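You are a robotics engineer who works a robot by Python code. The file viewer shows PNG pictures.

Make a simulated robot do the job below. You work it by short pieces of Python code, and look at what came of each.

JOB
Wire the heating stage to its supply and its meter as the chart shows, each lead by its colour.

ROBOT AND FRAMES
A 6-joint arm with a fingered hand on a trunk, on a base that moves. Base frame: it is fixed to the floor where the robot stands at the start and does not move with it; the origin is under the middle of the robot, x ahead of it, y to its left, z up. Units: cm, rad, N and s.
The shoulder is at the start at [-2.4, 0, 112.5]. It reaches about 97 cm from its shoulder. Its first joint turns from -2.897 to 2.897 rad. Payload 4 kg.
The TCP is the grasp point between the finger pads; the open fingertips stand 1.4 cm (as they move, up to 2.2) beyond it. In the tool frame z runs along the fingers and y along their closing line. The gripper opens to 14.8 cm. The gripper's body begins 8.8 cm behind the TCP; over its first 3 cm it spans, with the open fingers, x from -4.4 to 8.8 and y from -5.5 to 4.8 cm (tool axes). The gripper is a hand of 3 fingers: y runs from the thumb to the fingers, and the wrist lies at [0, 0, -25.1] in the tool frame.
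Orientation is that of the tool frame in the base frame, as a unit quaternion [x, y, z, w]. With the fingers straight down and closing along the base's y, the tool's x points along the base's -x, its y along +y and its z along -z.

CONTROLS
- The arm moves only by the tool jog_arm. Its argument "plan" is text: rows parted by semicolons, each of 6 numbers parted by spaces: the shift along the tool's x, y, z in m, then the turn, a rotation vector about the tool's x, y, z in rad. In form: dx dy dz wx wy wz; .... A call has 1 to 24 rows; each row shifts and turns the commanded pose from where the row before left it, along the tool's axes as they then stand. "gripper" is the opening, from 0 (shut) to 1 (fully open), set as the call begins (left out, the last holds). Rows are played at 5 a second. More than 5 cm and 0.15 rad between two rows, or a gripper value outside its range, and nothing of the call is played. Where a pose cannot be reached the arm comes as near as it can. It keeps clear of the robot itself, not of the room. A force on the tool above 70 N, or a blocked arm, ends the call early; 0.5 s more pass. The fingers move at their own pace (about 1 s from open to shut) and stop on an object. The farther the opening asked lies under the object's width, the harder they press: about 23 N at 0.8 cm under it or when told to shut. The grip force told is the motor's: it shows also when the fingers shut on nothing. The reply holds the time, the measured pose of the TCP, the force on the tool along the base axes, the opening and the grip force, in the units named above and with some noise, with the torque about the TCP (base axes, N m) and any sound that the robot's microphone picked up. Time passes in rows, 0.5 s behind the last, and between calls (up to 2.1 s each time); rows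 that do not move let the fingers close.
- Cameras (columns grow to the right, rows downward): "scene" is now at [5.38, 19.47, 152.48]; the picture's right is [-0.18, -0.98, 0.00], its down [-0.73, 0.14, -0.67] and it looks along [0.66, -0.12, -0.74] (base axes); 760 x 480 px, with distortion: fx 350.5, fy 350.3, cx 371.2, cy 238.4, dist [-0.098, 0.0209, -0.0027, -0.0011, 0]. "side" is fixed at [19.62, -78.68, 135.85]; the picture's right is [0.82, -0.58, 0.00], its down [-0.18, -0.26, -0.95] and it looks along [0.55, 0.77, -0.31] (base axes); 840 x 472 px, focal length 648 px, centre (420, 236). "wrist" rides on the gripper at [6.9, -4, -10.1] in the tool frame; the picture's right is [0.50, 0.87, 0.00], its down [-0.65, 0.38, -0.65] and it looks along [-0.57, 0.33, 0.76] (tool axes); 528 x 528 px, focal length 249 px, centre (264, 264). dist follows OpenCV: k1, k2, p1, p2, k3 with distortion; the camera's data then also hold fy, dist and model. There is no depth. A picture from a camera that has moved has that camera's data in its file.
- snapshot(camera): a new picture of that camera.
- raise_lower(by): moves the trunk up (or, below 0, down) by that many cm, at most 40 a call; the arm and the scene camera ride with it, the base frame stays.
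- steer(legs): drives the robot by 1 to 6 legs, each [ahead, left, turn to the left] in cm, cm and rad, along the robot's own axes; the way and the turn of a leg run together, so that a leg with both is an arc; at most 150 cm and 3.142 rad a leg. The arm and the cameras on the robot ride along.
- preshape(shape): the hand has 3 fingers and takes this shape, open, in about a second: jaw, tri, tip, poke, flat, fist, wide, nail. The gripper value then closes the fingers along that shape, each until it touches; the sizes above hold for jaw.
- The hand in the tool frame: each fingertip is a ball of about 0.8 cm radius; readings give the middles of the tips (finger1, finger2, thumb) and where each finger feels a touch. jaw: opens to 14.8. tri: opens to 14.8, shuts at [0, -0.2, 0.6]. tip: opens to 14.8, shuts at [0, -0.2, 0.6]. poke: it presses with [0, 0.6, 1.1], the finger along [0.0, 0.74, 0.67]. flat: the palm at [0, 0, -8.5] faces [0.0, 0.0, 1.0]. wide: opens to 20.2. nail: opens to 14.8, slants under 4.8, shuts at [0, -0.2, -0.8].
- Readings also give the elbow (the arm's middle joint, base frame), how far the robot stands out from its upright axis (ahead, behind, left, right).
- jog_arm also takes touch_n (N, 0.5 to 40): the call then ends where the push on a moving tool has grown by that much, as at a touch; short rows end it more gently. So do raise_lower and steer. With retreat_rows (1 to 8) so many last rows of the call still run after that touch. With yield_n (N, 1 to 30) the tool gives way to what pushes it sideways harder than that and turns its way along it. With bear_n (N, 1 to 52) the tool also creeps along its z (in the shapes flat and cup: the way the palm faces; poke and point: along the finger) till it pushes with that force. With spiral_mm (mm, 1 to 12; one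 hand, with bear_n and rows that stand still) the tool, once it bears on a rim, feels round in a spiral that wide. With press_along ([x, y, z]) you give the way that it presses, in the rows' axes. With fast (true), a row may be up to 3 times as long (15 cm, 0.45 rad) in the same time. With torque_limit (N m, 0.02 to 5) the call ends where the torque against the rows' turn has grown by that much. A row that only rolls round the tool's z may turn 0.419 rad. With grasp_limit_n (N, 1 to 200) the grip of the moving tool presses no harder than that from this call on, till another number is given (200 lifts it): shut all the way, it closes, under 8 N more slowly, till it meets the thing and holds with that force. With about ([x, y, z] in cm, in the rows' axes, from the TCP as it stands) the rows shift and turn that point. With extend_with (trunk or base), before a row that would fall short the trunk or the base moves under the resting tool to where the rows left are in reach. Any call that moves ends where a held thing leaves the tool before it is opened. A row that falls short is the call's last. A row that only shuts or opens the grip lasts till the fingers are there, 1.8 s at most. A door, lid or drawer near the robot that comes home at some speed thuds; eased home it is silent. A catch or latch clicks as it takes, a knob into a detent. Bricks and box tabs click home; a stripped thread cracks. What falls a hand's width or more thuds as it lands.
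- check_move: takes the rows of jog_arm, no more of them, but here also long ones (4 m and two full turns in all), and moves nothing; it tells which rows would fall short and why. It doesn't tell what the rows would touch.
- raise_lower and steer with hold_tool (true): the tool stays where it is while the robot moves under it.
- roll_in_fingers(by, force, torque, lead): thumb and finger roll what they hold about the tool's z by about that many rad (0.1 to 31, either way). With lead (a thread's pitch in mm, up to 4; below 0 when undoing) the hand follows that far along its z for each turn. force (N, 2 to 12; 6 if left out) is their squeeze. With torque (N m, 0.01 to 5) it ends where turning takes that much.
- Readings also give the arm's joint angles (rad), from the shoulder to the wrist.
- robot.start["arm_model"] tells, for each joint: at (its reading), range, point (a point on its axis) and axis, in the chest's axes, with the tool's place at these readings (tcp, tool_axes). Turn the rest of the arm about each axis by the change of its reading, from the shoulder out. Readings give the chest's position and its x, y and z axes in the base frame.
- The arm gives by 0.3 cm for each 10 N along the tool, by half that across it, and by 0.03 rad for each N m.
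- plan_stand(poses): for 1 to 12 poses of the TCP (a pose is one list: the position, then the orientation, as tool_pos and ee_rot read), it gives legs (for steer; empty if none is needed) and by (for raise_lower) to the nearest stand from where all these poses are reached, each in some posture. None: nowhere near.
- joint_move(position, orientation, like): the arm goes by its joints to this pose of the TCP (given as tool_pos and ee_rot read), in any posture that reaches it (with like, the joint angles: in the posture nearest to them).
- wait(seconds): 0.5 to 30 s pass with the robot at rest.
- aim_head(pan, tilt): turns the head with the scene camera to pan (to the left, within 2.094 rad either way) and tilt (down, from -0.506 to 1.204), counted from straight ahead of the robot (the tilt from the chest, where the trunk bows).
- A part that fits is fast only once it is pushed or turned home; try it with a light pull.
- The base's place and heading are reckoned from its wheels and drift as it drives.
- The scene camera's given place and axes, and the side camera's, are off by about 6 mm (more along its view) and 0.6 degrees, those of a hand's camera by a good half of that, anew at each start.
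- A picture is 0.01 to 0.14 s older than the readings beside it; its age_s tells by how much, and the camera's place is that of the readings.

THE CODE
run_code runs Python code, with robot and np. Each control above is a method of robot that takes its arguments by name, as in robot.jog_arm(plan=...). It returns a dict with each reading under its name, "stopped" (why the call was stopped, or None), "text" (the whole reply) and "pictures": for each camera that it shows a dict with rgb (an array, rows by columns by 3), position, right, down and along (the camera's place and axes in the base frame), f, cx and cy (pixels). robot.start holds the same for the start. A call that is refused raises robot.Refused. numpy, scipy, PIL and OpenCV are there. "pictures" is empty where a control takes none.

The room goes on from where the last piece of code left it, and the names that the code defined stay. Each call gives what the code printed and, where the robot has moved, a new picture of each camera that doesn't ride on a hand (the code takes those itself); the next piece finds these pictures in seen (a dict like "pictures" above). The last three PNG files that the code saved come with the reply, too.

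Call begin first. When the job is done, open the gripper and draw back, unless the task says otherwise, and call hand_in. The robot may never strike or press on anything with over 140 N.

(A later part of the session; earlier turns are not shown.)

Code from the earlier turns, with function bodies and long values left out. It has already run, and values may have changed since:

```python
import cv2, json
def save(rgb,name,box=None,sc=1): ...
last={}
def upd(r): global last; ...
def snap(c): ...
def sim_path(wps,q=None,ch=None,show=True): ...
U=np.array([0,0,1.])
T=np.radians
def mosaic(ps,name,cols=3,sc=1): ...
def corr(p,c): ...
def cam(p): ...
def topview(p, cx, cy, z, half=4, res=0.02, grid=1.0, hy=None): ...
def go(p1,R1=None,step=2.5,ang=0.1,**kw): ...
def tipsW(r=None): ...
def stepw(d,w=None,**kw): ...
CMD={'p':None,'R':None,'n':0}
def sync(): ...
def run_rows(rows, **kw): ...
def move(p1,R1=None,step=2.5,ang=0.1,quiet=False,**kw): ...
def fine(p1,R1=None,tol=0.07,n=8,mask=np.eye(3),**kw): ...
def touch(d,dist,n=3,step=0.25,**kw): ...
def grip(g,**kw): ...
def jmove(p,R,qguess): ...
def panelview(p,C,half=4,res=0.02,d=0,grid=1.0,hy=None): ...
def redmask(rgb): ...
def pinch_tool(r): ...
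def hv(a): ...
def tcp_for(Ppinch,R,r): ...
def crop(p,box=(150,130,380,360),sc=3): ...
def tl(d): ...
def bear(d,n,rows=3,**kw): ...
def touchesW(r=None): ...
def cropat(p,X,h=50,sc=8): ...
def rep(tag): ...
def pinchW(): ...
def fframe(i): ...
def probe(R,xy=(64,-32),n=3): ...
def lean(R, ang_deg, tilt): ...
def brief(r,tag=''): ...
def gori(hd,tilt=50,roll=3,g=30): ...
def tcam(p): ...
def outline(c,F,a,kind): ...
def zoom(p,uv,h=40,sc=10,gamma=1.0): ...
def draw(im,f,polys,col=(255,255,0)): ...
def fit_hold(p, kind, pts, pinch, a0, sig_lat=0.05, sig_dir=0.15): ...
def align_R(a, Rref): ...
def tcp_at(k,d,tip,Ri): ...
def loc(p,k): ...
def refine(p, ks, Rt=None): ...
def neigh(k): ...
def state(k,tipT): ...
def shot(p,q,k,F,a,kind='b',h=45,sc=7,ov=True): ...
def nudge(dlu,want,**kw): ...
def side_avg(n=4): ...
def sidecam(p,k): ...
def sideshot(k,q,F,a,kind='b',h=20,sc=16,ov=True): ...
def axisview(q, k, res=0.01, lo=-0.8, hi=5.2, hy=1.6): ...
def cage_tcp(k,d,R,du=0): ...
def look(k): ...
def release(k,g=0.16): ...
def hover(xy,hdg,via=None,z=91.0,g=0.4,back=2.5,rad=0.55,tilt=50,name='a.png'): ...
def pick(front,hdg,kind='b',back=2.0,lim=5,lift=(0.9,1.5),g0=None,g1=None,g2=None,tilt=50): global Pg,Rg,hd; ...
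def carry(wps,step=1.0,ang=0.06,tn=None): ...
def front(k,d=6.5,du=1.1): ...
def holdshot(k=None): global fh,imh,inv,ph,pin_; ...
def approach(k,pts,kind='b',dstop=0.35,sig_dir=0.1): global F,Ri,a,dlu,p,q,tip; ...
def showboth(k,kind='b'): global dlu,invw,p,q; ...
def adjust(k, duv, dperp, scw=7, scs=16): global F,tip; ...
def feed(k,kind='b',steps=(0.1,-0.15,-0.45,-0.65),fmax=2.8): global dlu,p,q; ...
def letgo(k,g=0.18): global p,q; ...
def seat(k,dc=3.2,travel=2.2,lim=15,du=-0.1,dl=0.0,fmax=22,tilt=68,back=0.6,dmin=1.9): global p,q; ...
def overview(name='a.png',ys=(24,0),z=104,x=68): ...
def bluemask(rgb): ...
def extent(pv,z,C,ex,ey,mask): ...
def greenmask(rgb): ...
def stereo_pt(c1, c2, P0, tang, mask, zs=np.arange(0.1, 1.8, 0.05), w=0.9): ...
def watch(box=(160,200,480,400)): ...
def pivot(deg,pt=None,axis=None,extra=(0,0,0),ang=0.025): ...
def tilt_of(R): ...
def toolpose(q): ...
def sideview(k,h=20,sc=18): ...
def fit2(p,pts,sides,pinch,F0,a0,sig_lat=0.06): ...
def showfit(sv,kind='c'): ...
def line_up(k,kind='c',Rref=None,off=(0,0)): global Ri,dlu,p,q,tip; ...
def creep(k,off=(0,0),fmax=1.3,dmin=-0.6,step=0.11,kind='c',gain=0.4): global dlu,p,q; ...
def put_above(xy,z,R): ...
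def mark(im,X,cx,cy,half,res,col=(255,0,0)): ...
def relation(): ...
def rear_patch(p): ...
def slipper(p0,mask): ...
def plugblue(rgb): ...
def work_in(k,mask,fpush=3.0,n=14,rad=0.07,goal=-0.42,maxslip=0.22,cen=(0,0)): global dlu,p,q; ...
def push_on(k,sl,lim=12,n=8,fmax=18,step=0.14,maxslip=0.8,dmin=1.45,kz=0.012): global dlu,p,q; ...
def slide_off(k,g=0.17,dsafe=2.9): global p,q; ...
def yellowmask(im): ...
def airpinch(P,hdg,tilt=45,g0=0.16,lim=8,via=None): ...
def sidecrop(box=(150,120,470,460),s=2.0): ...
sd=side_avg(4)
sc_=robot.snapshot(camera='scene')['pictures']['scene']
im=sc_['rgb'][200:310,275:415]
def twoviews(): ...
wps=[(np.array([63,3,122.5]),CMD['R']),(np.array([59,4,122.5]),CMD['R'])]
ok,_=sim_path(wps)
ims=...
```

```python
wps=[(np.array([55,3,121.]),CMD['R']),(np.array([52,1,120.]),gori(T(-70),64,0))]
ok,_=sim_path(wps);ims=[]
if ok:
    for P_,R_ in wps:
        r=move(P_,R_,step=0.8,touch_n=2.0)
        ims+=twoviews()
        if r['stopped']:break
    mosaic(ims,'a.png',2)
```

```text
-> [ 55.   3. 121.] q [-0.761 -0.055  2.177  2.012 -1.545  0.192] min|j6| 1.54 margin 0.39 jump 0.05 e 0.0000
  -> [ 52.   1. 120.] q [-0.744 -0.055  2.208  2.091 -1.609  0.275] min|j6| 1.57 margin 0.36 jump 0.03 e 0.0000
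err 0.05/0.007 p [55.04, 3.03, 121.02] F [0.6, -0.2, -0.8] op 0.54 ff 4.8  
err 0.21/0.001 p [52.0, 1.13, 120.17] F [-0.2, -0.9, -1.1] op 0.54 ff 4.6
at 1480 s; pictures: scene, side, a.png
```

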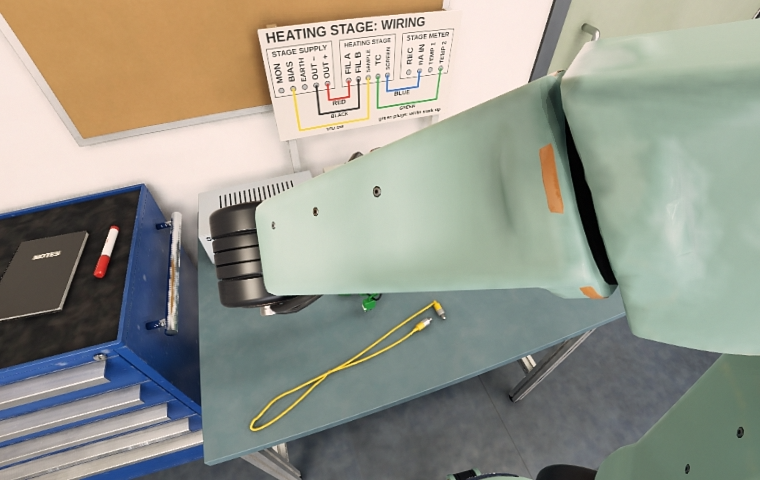

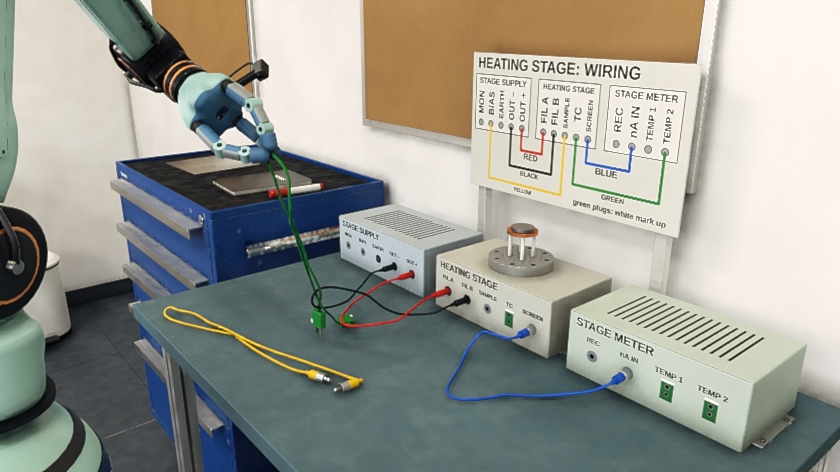

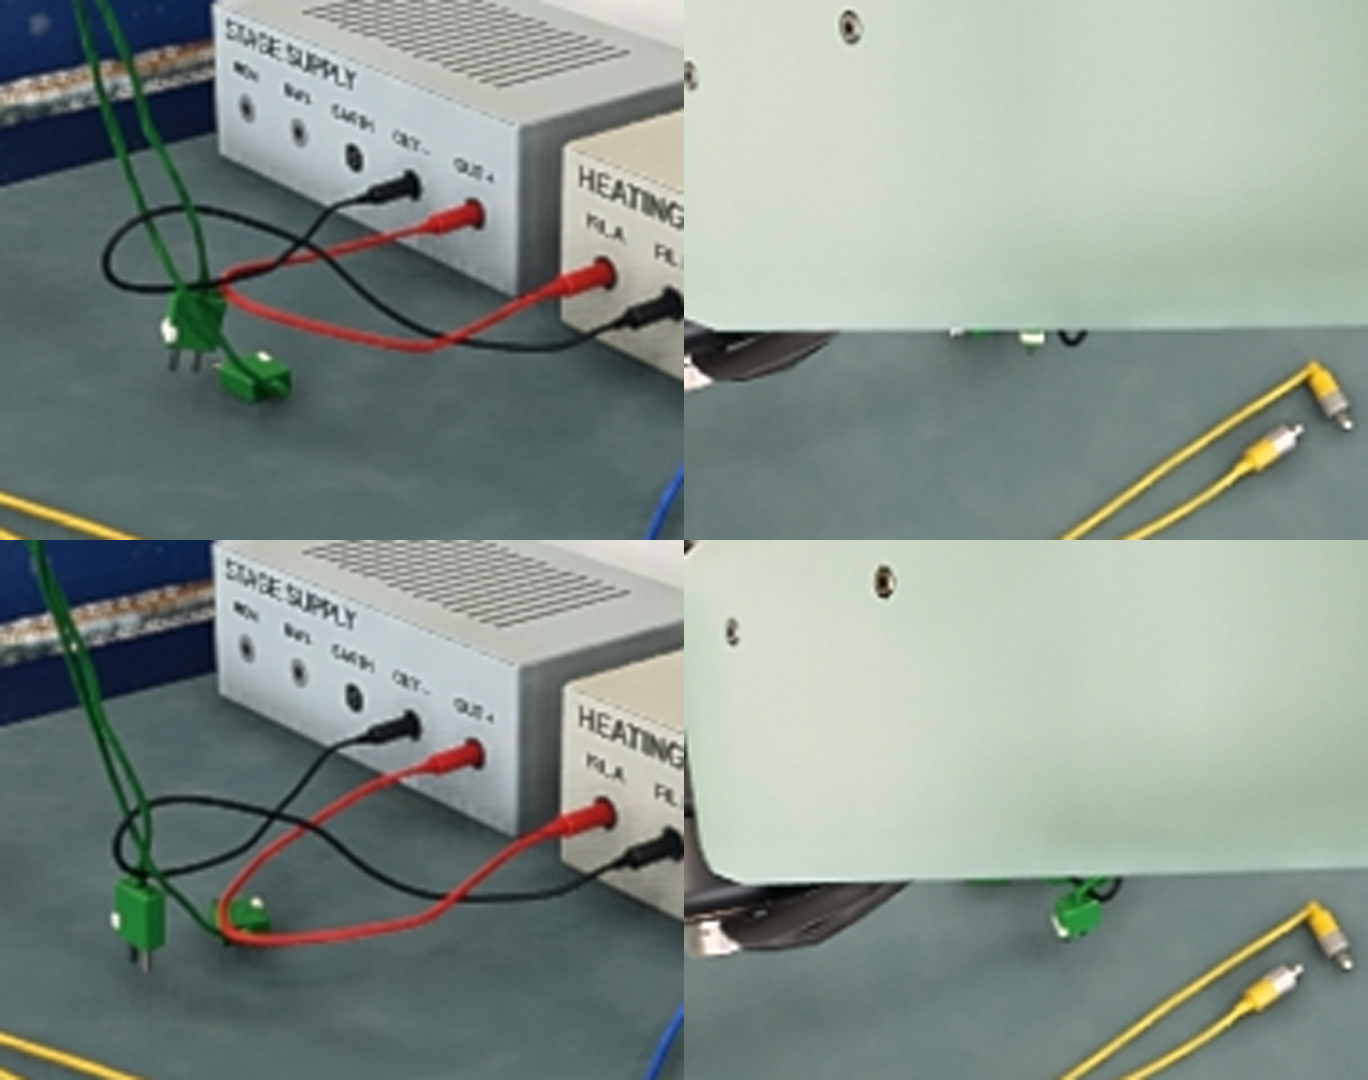

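```python
wps=[(np.array([58,-4,121.5]),gori(T(-66),64,0)),(np.array([62,-11,121.5]),gori(T(-66),64,0)),(np.array([64,-17,120.]),gori(T(-66),64,0))]
ok,_=sim_path(wps);ims=[]
def twoviews(sb=(280,215),cb_=(290,190)):
    a_=snap('side')['rgb'][sb[1]:sb[1]+170,sb[0]:sb[0]+200];b_=snap('scene')['rgb'][cb_[1]:cb_[1]+170,cb_[0]:cb_[0]+200]
    return [cv2.resize(i,None,fx=3.2,fy=3.2,interpolation=cv2.INTER_CUBIC) for i in (a_,b_)]
if ok:
    for P_,R_ in wps:
        r=move(P_,R_,step=0.8,touch_n=2.0)
        ims+=twoviews()
        if r['stopped']:break
    mosaic(ims,'a.png',2)
```

```text
-> [ 58.   -4.  121.5] q [-0.529 -0.077  2.165  1.944 -1.424  0.109] min|j6| 1.42 margin 0.36 jump 0.04 e 0.0000
  -> [ 62.  -11.  121.5] q [-0.288 -0.061  2.131  1.847 -1.23   0.023] min|j6| 1.23 margin 0.40 jump 0.04 e 0.0000
  -> [ 64. -17. 120.] q [-0.103 -0.021  2.128  1.757 -1.066  0.02 ] min|j6| 1.07 margin 0.43 jump 0.04 e 0.0000
err 0.07/0.005 p [57.97, -3.94, 121.53] F [-0.8, 0.2, 0.1] op 0.54 ff 4.3  
err 0.21/0.002 p [61.86, -11.16, 121.53] F [-0.6, 0.4, -0.2] op 0.54 ff 3.9  
err 0.07/0.005 p [63.98, -16.94, 119.97] F [-1.1, 0.0, -0.4] op 0.54 ff 4.0
at 1491 s; pictures: scene, side, a.png
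```

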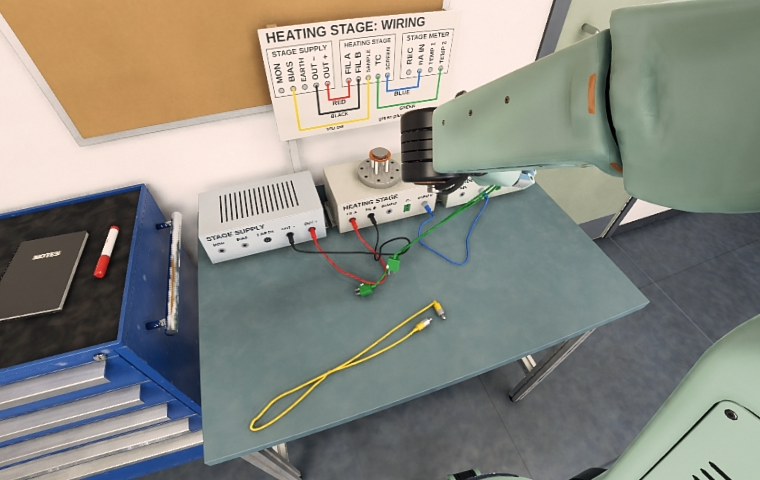

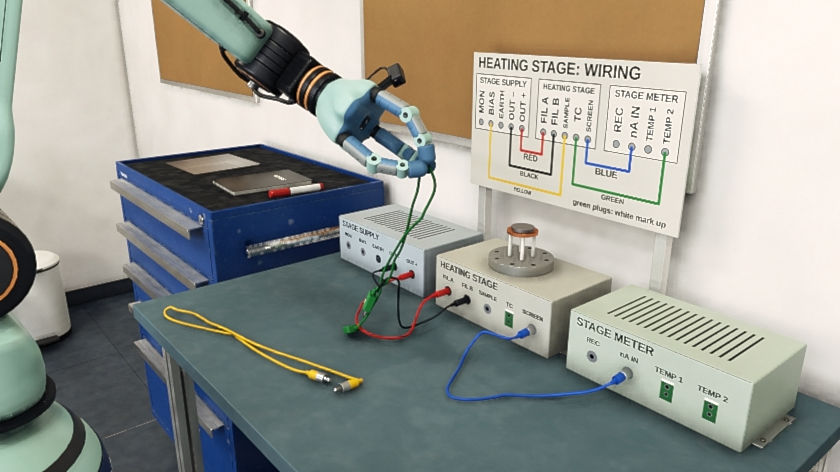

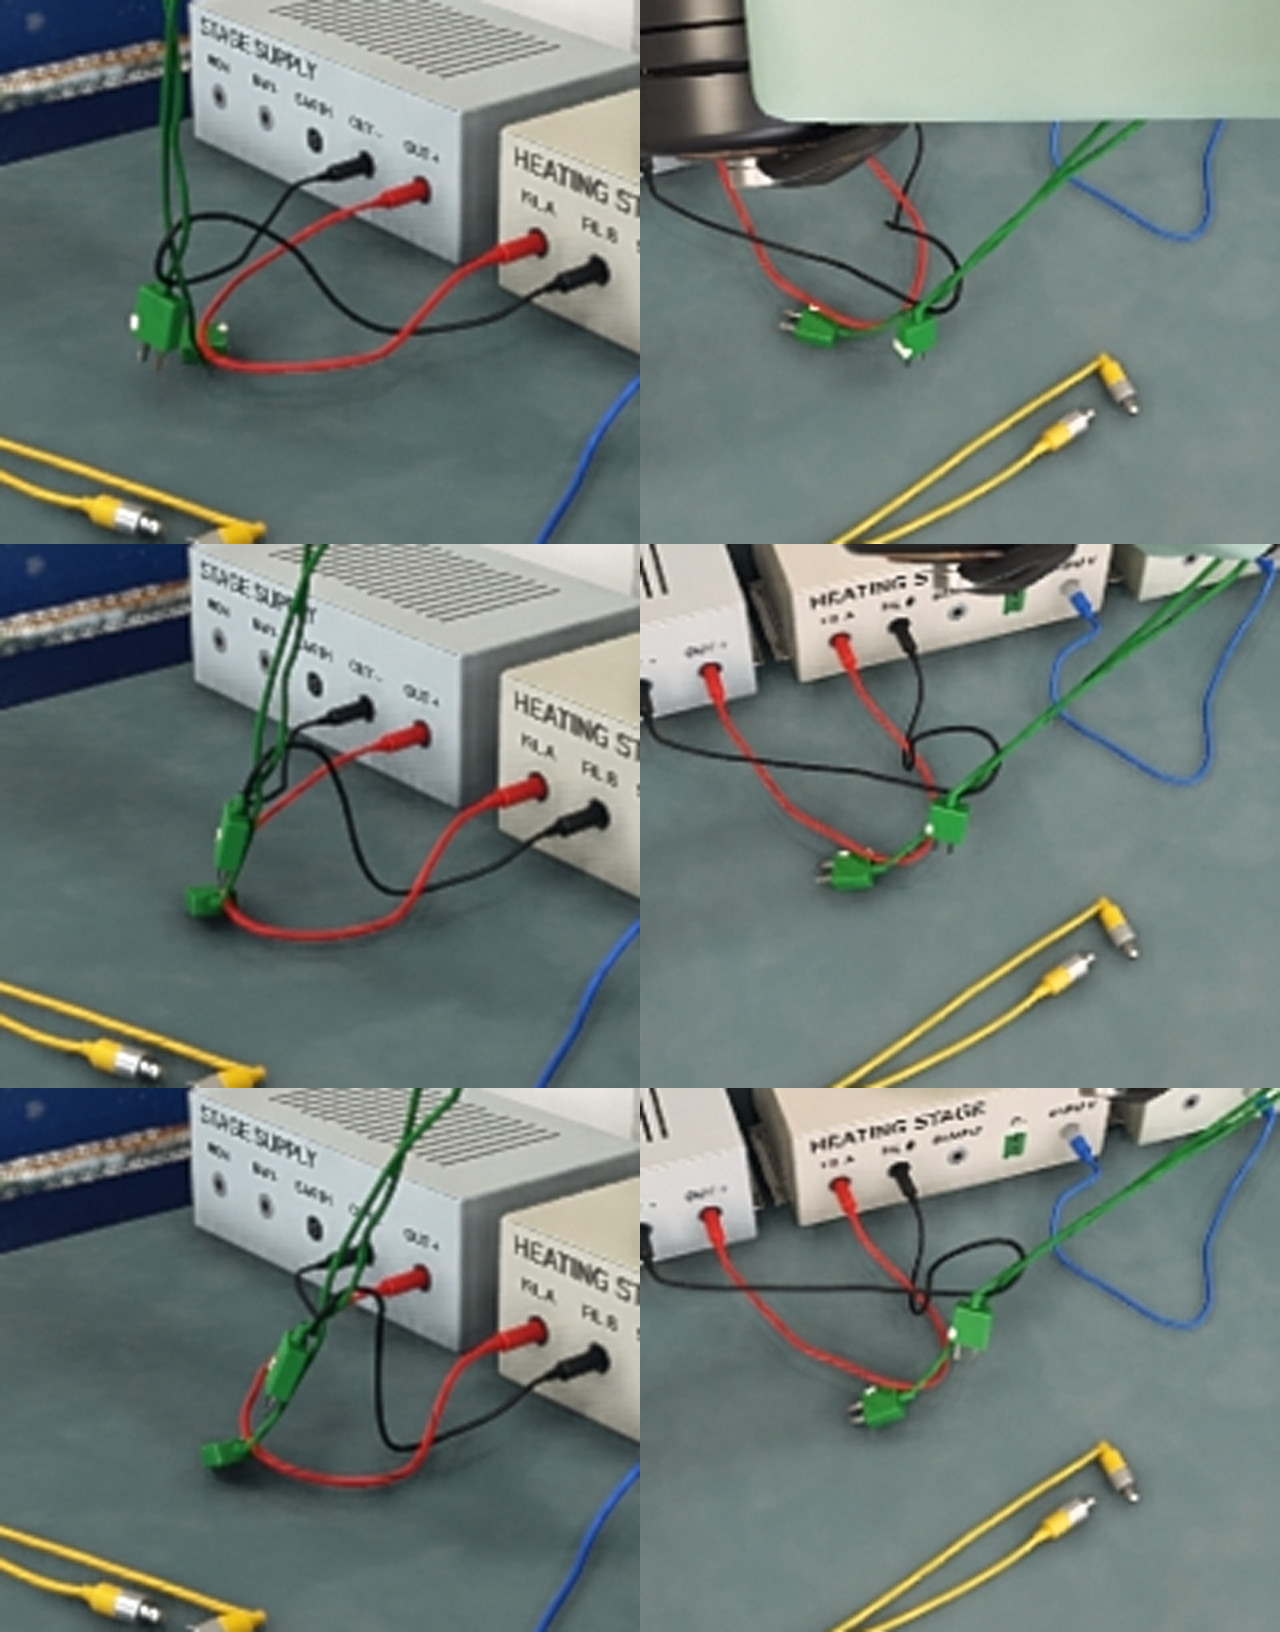

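```python
def avg(camname,n=6):
    ps=[robot.snapshot(camera=camname)['pictures'][camname] for _ in range(n)]
    d=dict(ps[-1]);d['rgb']=np.mean([p_['rgb'] for p_ in ps],0).astype(np.uint8);return d
sd=avg('side');sc_=avg('scene')
def zz(im,box,s,g=0.7):
    z=cv2.resize(im[box[1]:box[3],box[0]:box[2]],None,fx=s,fy=s,interpolation=cv2.INTER_CUBIC);return (255*(z/255.)**g).astype(np.uint8)
mosaic([zz(sd['rgb'],(350,255,420,325),11),zz(sc_['rgb'],(360,220,430,290),11)],'a.png',2)
```

```text
at 1491 s; pictures: a.png
```

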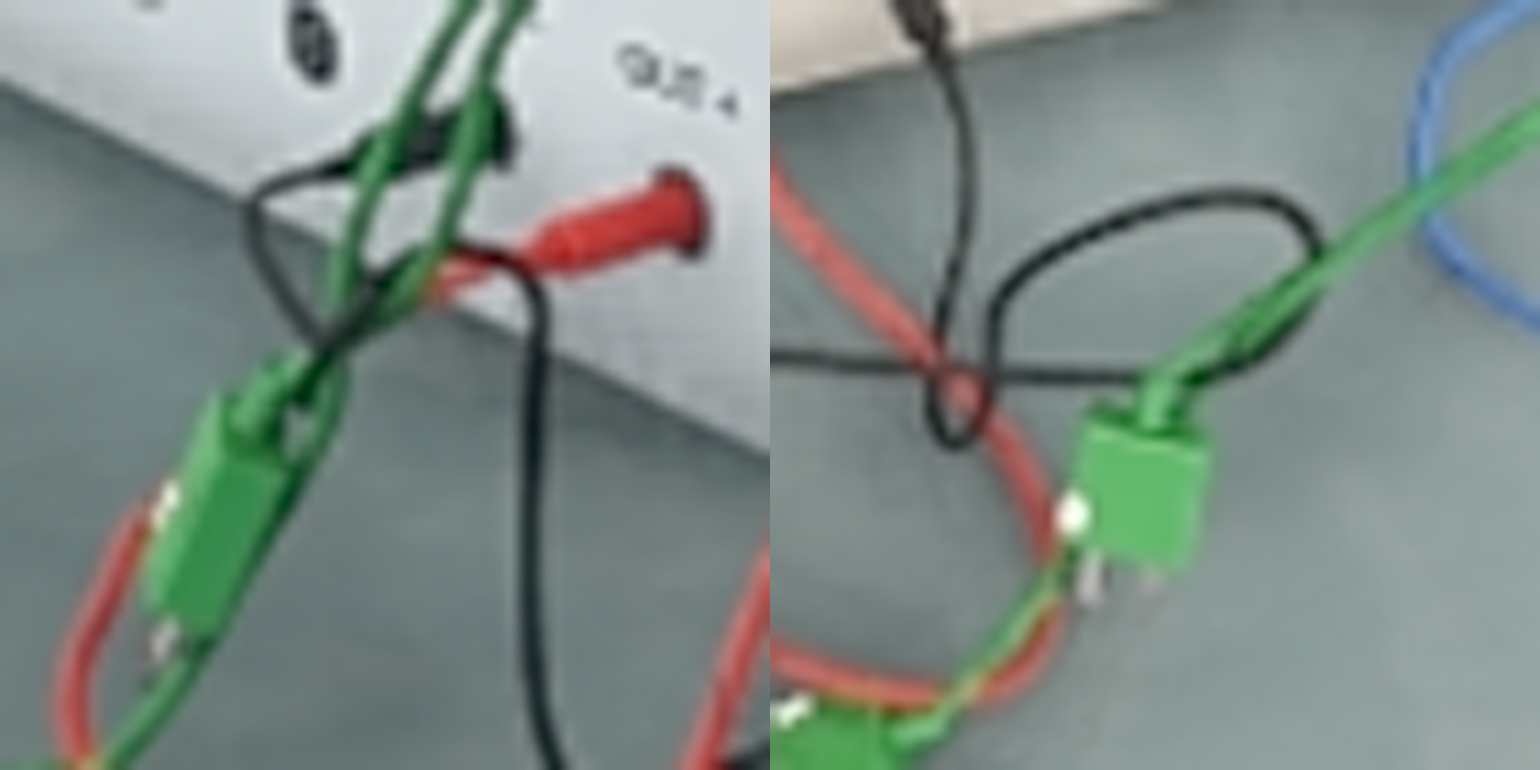

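```python
wps=[(np.array([61,0,121.]),gori(T(-60),62,0)),(np.array([60,12,120.5]),gori(T(-50),60,0)),(np.array([60,22,120.]),gori(T(-40),60,0)),(np.array([60,30,119.]),gori(T(-35),60,0))]
ok,_=sim_path(wps);ims=[]
if ok:
    for P_,R_ in wps:
        r=move(P_,R_,step=0.9,touch_n=2.0)
        ims.append(zz(snap('side')['rgb'],(250,230,430,370),3.8,0.85))
        if r['stopped']:break
    mosaic(ims,'a.png',2)
```

```text
-> [ 61.   0. 121.] q [-0.577 -0.023  2.095  1.943 -1.373  0.065] min|j6| 1.09 margin 0.42 jump 0.04 e 0.0000
  -> [ 60.   12.  120.5] q [-0.843  0.062  2.005  1.998 -1.444  0.078] min|j6| 1.38 margin 0.48 jump 0.03 e 0.0000
  -> [ 60.  22. 120.] q [-1.003  0.178  1.886  1.982 -1.448  0.056] min|j6| 1.45 margin 0.56 jump 0.03 e 0.0000
  -> [ 60.  30. 119.] q [-1.094  0.316  1.728  1.982 -1.466  0.032] min|j6| 1.45 margin 0.54 jump 0.03 e 0.0000
err 0.13/0.005 p [60.94, -0.04, 120.89] F [0.4, -0.3, 0.1] op 0.54 ff 4.4  
err 0.21/0.003 p [59.94, 11.9, 120.33] F [-0.1, -0.4, -0.4] op 0.54 ff 4.4  
err 0.15/0.005 p [59.9, 21.96, 120.11] F [0.5, 0.6, 0.0] op 0.54 ff 4.3  
err 0.23/0.005 p [60.09, 29.98, 118.79] F [0.6, -0.2, -0.8] op 0.54 ff 4.8
at 1512 s; pictures: scene, side, a.png
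```

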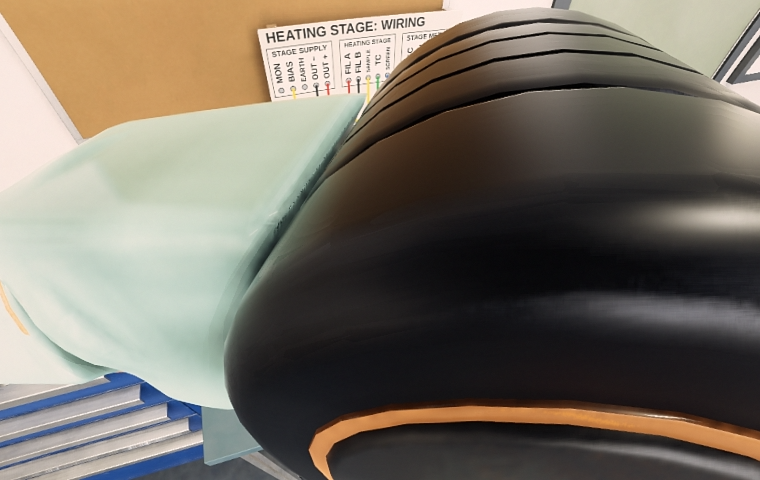

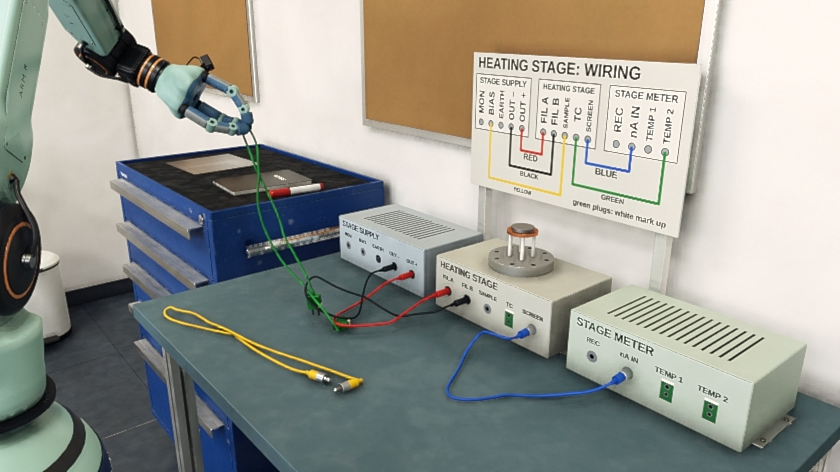

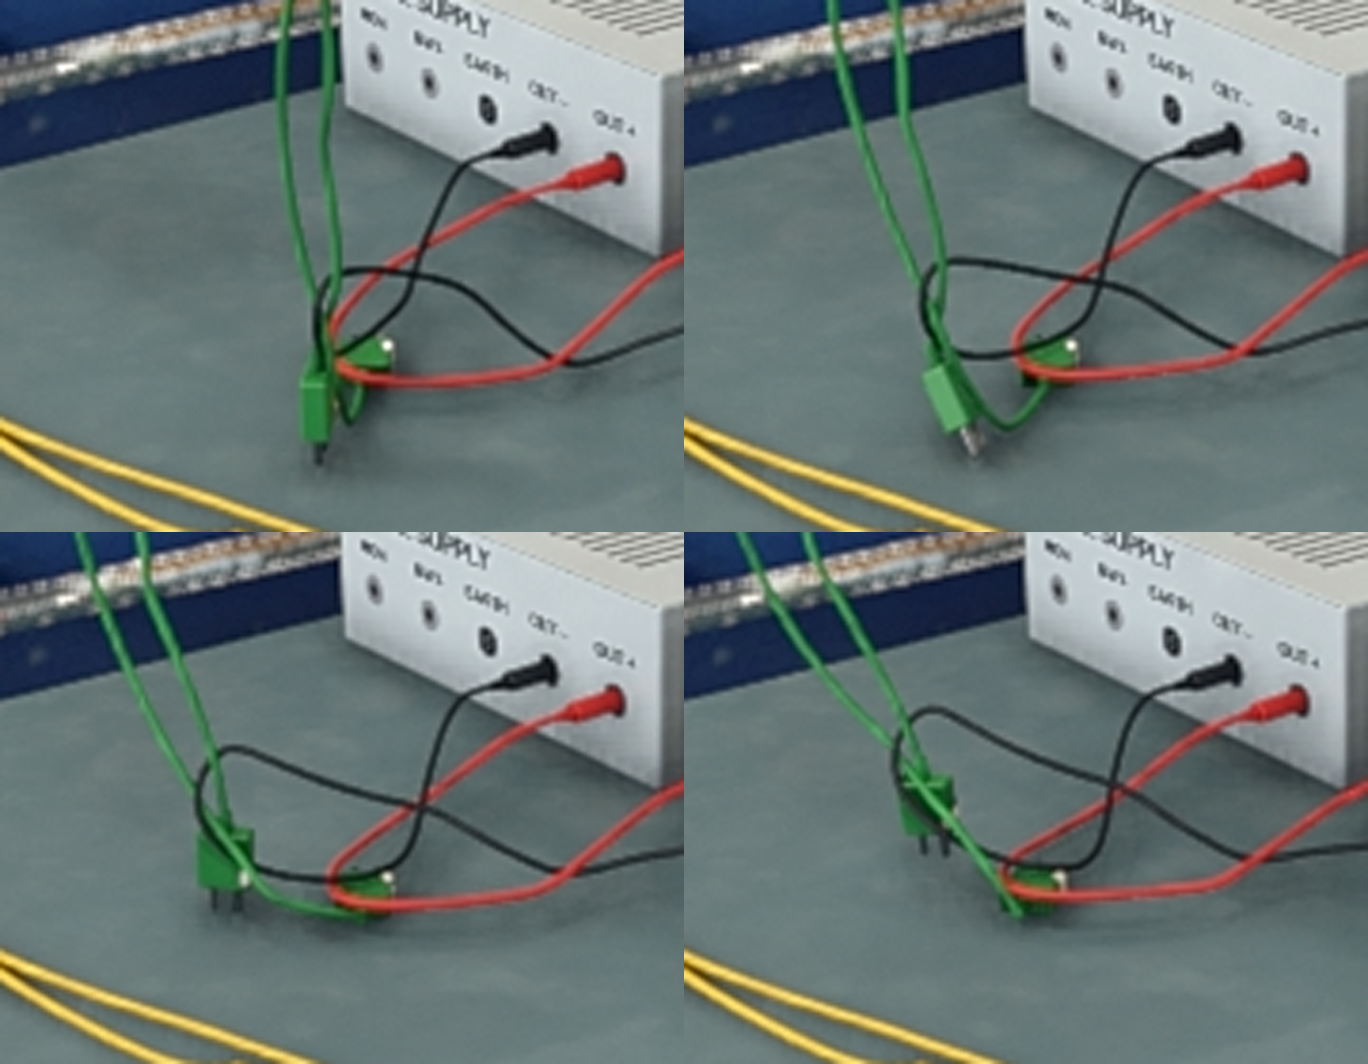

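```python
sd=avg('side',8)
save(zz(sd['rgb'],(280,255,370,345),11),'a.png')
save(snap('wrist')['rgb'],'b.png',None,2)
```

```text
at 1512 s; pictures: a.png, b.png
```

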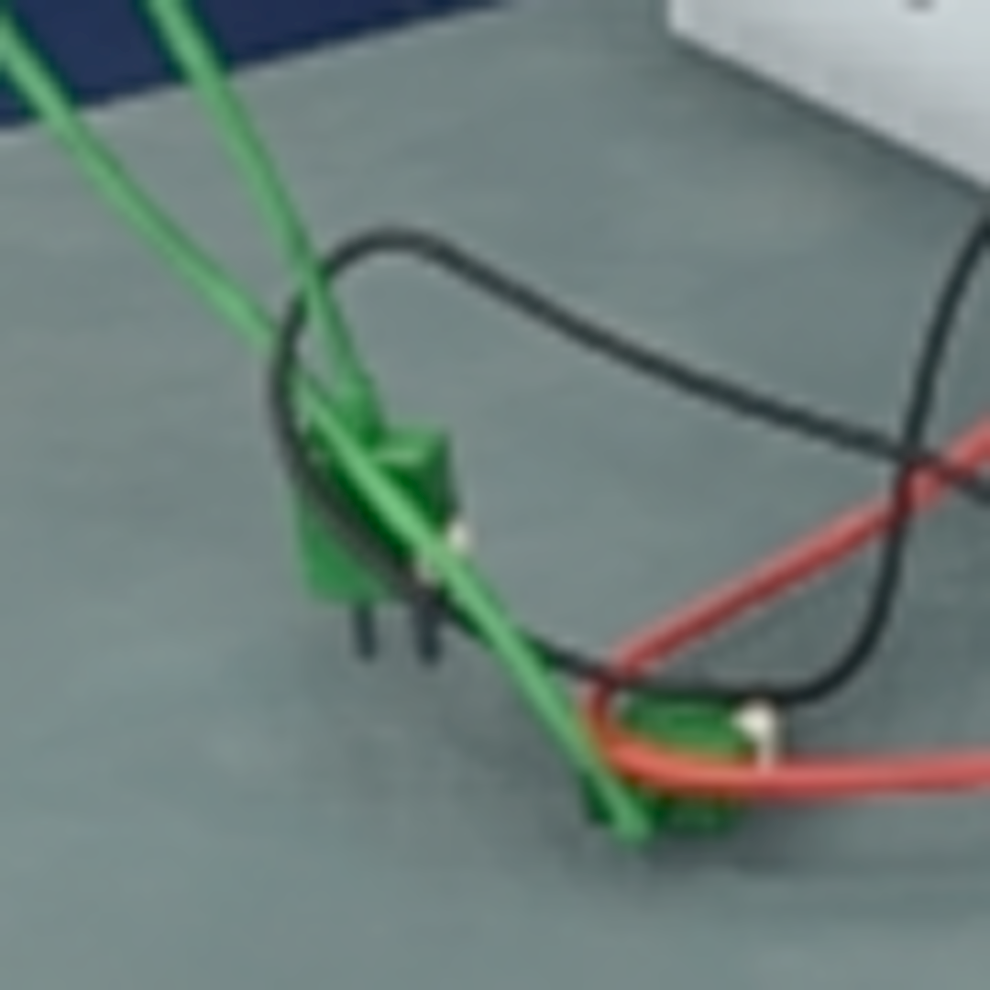

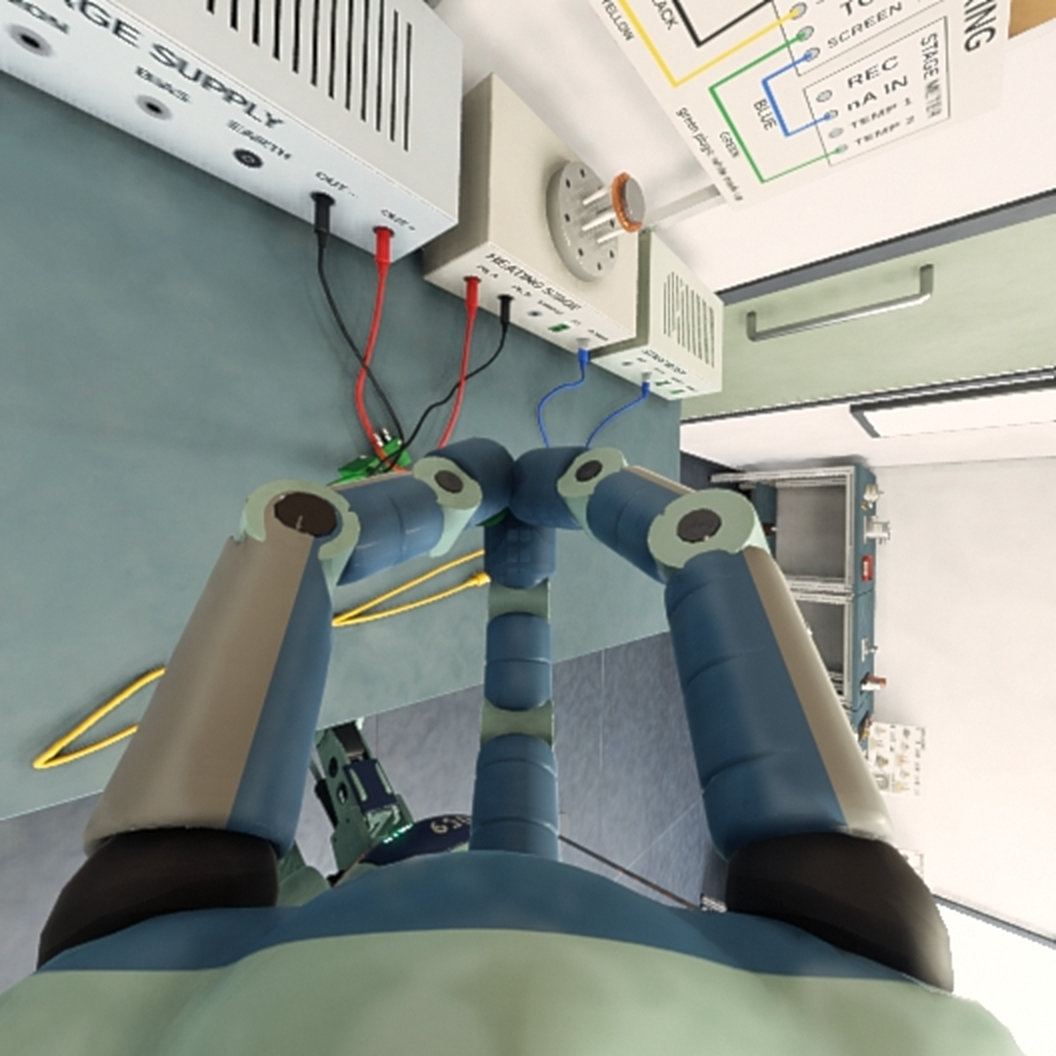

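```python
wps=[(np.array([61,21,121.]),gori(T(-40),60,0)),(np.array([61,18,124.5]),gori(T(-40),62,0)),(np.array([61,17,128.]),gori(T(-40),64,0)),(np.array([61,17,131.]),gori(T(-40),66,0))]
ok,_=sim_path(wps,show=False);ims=[]
if ok:
    for P_,R_ in wps:
        r=move(P_,R_,step=0.8,touch_n=2.0)
        ims.append(zz(snap('side')['rgb'],(270,220,410,350),4.8,0.85))
        if r['stopped']:break
    mosaic(ims,'a.png',2)
```

```text
err 0.09/0.003 p [61.02, 20.96, 120.92] F [-0.7, 0.9, 0.4] op 0.54 ff 4.1  
err 0.17/0.007 p [61.16, 18.04, 124.47] F [0.7, 0.8, -0.7] op 0.54 ff 4.4  
err 0.14/0.005 p [60.99, 17.08, 128.12] F [0.6, -0.3, 0.1] op 0.54 ff 4.5  
err 0.22/0.003 p [60.97, 17.13, 130.82] F [-0.3, -0.7, -0.1] op 0.54 ff 4.2
at 1523 s; pictures: scene, side, a.png
```

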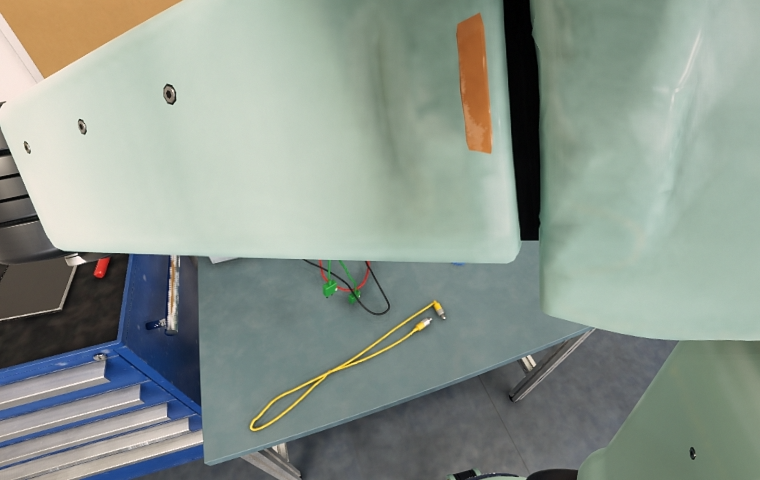

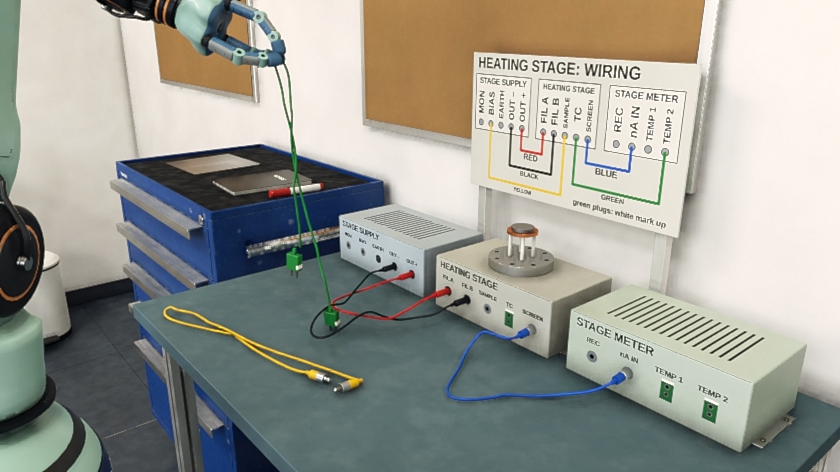

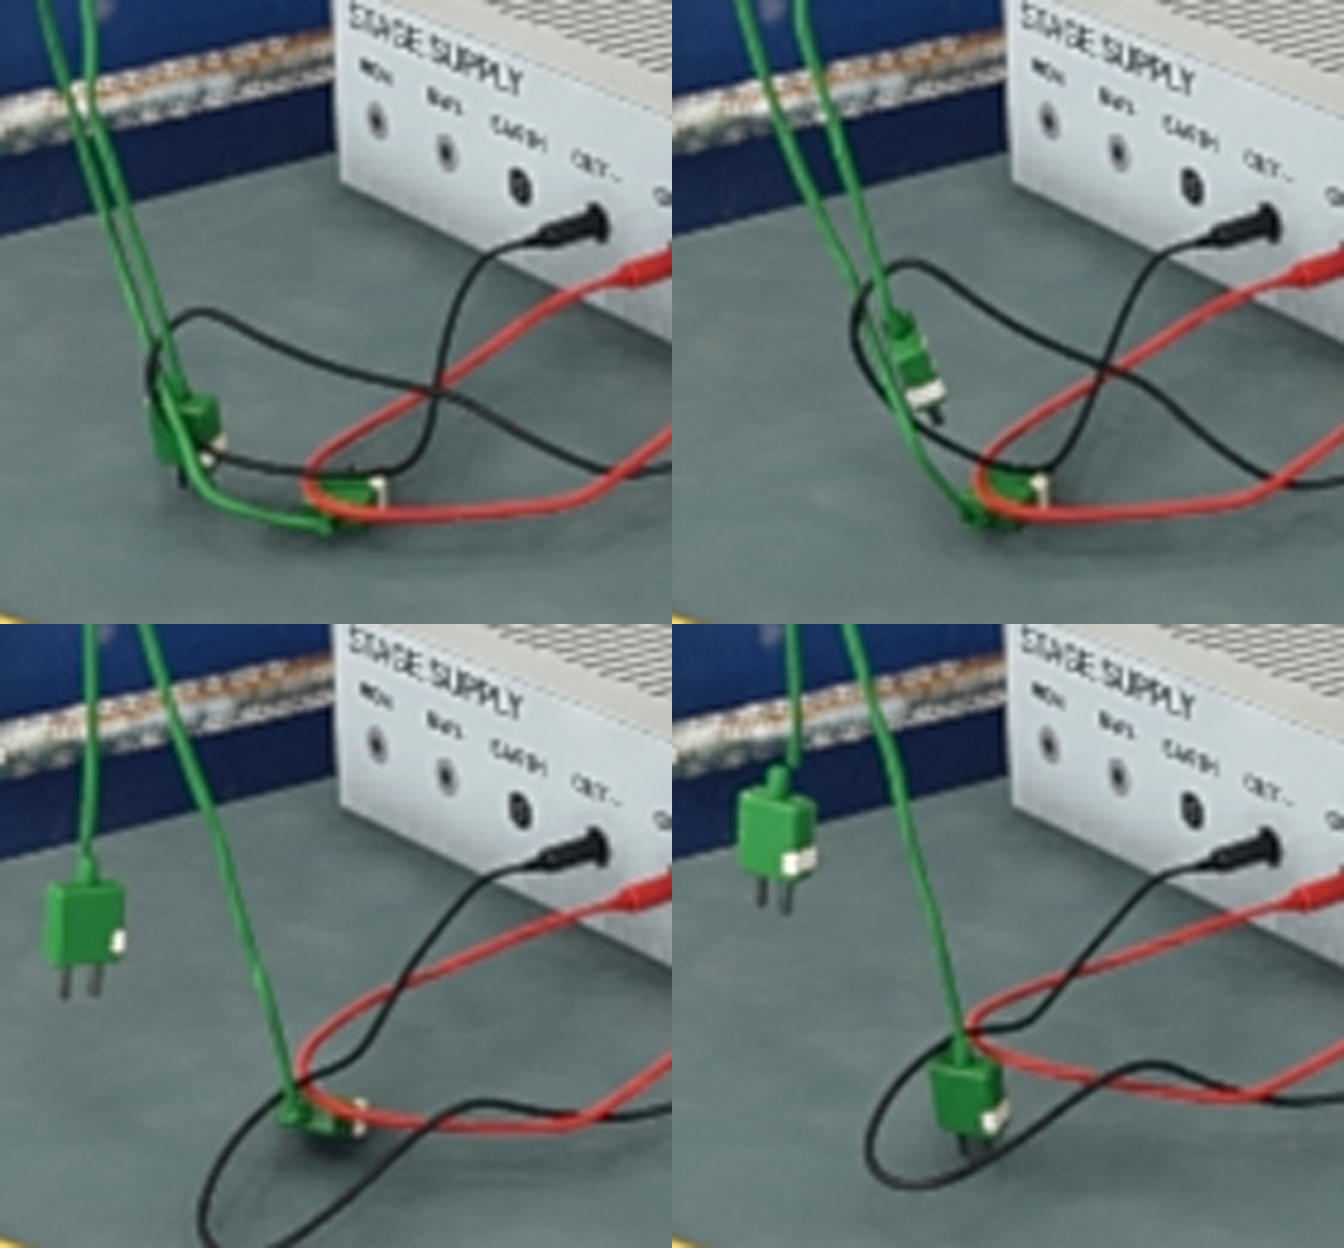

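```python
wps=[(np.array([57,11,131.5]),gori(T(-50),64,0)),(np.array([55,4,131.5]),gori(T(-62),62,0)),(np.array([57,-3,131.5]),gori(T(-64),62,0))]
ok,_=sim_path(wps);ims=[]
if ok:
    for P_,R_ in wps:
        r=move(P_,R_,step=0.8,touch_n=2.0)
        ims.append(zz(snap('side')['rgb'],(270,235,410,365),4.8,0.85))
        if r['stopped']:break
    mosaic(ims,'a.png',2)
```

```text
-> [ 57.   11.  131.5] q [-0.937 -0.086  1.902  1.975 -1.66  -0.115] min|j6| 1.57 margin 0.35 jump 0.02 e 0.0000
  -> [ 55.    4.  131.5] q [-0.803 -0.151  1.936  2.043 -1.711 -0.092] min|j6| 1.67 margin 0.30 jump 0.03 e 0.0000
  -> [ 57.   -3.  131.5] q [-0.586 -0.212  1.981  2.004 -1.556 -0.181] min|j6| 1.56 margin 0.32 jump 0.05 e 0.0000
err 0.09/0.002 p [57.0, 10.94, 131.43] F [0.5, -0.9, -0.3] op 0.48 ff 9.9  
err 0.12/0.001 p [54.92, 4.08, 131.53] F [-0.4, 0.4, -0.4] op 0.32 ff 4.8  
err 0.20/0.003 p [56.98, -3.08, 131.32] F [-1.0, 0.4, -0.1] op 0.32 ff 4.4
at 1535 s; pictures: scene, side, a.png
```

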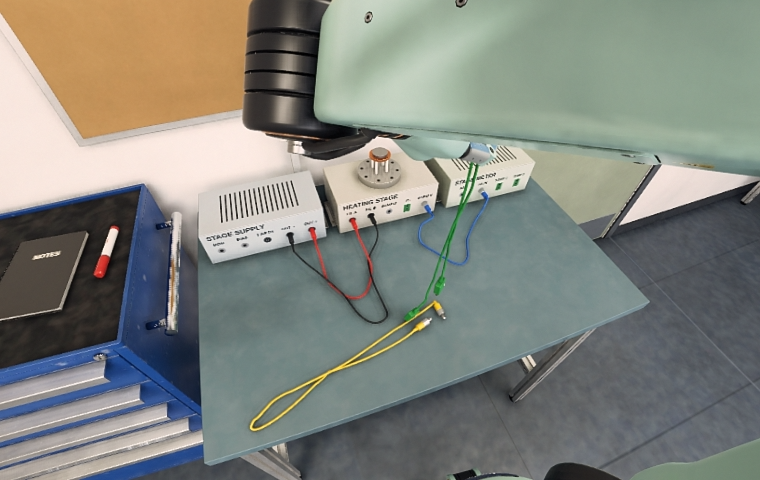

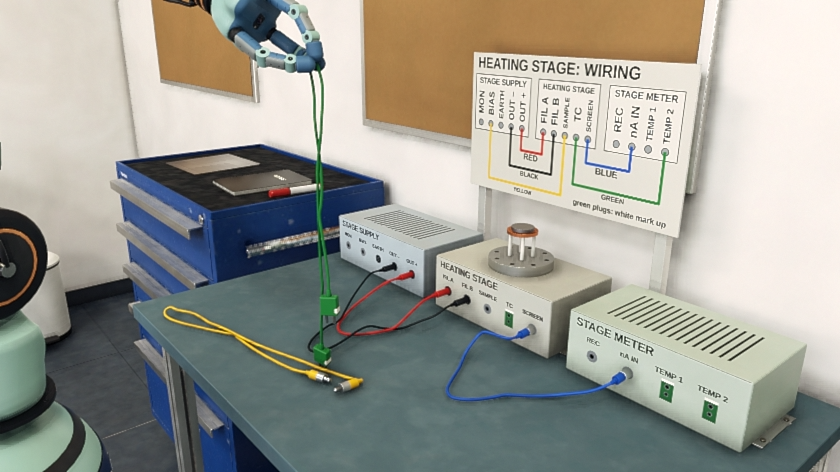

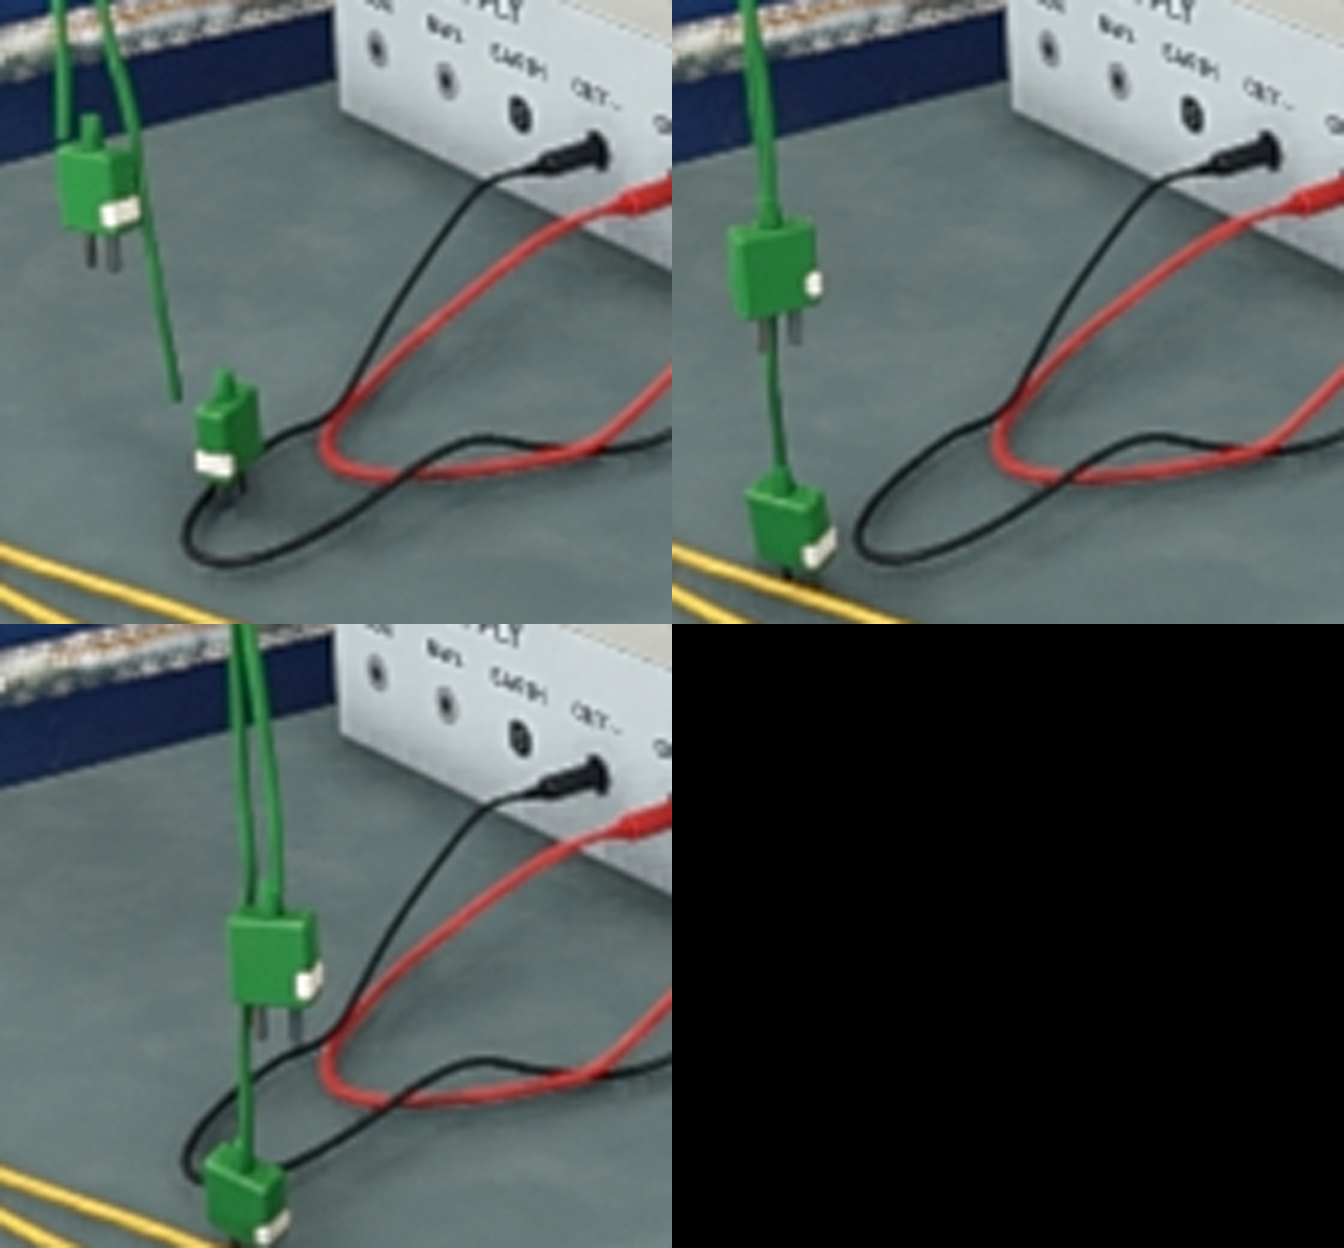

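```python
Rl=gori(T(-64),66,0)
wps=[(np.array([58,-5,136.]),gori(T(-64),62,0)),(np.array([66,-20,136.]),Rl),(np.array([76,-34,135.]),Rl),(np.array([76,-34,133.]),Rl)]
ok,_=sim_path(wps+[(np.array([70,-38,126.]),Rl),(np.array([65,-43,120.]),Rl),(np.array([57,-30,105.]),gori(T(-64),55,0)),(np.array([52,-20,89.]),gori(T(-80),45,0))]);ims=[]
if ok:
    for P_,R_ in wps:
        r=move(P_,R_,step=0.8,quiet=True)
    upd(robot.wait(seconds=5));print(last['opening'] if 'opening' in last else last.keys())
    mosaic([zz(snap('side')['rgb'],(520,300,700,472),4,0.85),zz(snap('scene')['rgb'],(470,130,650,302),4,0.85)],'a.png',2)
```

```text
-> [ 58.  -5. 136.] q [-0.523 -0.234  1.868  1.998 -1.555 -0.33 ] min|j6| 1.56 margin 0.45 jump 0.04 e 0.0000
  -> [ 66. -20. 136.] q [-0.016 -0.133  1.791  1.929 -1.086 -0.487] min|j6| 1.09 margin 0.49 jump 0.05 e 0.0000
  -> [ 76. -34. 135.] q [ 0.299  0.195  1.408  2.038 -0.818 -0.705] min|j6| 0.82 margin 0.80 jump 0.04 e 0.0000
  -> [ 76. -34. 133.] q [ 0.298  0.199  1.459  1.989 -0.796 -0.634] min|j6| 0.80 margin 0.85 jump 0.04 e 0.0000
  -> [ 70. -38. 126.] q [ 0.422  0.131  1.77   1.726 -0.608 -0.326] min|j6| 0.61 margin 0.80 jump 0.05 e 0.0000
  -> [ 65. -43. 120.] q [ 0.574  0.154  1.942  1.327 -0.476  0.063] min|j6| 0.48 margin 0.62 jump 0.07 e 0.0000
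  -> [ 57. -30. 105.] q [ 0.377  0.122  2.402  1.132 -0.619  0.526] min|j6| 0.48 margin 0.16 jump 0.04 e 0.0000
  -> [ 52. -20.  89.] q [ 0.081  0.488  2.441  1.395 -0.758  0.938] min|j6| 0.64 margin 0.11 jump 0.03 e 0.0000
0.32
at 1555 s; pictures: scene, side, a.png
```

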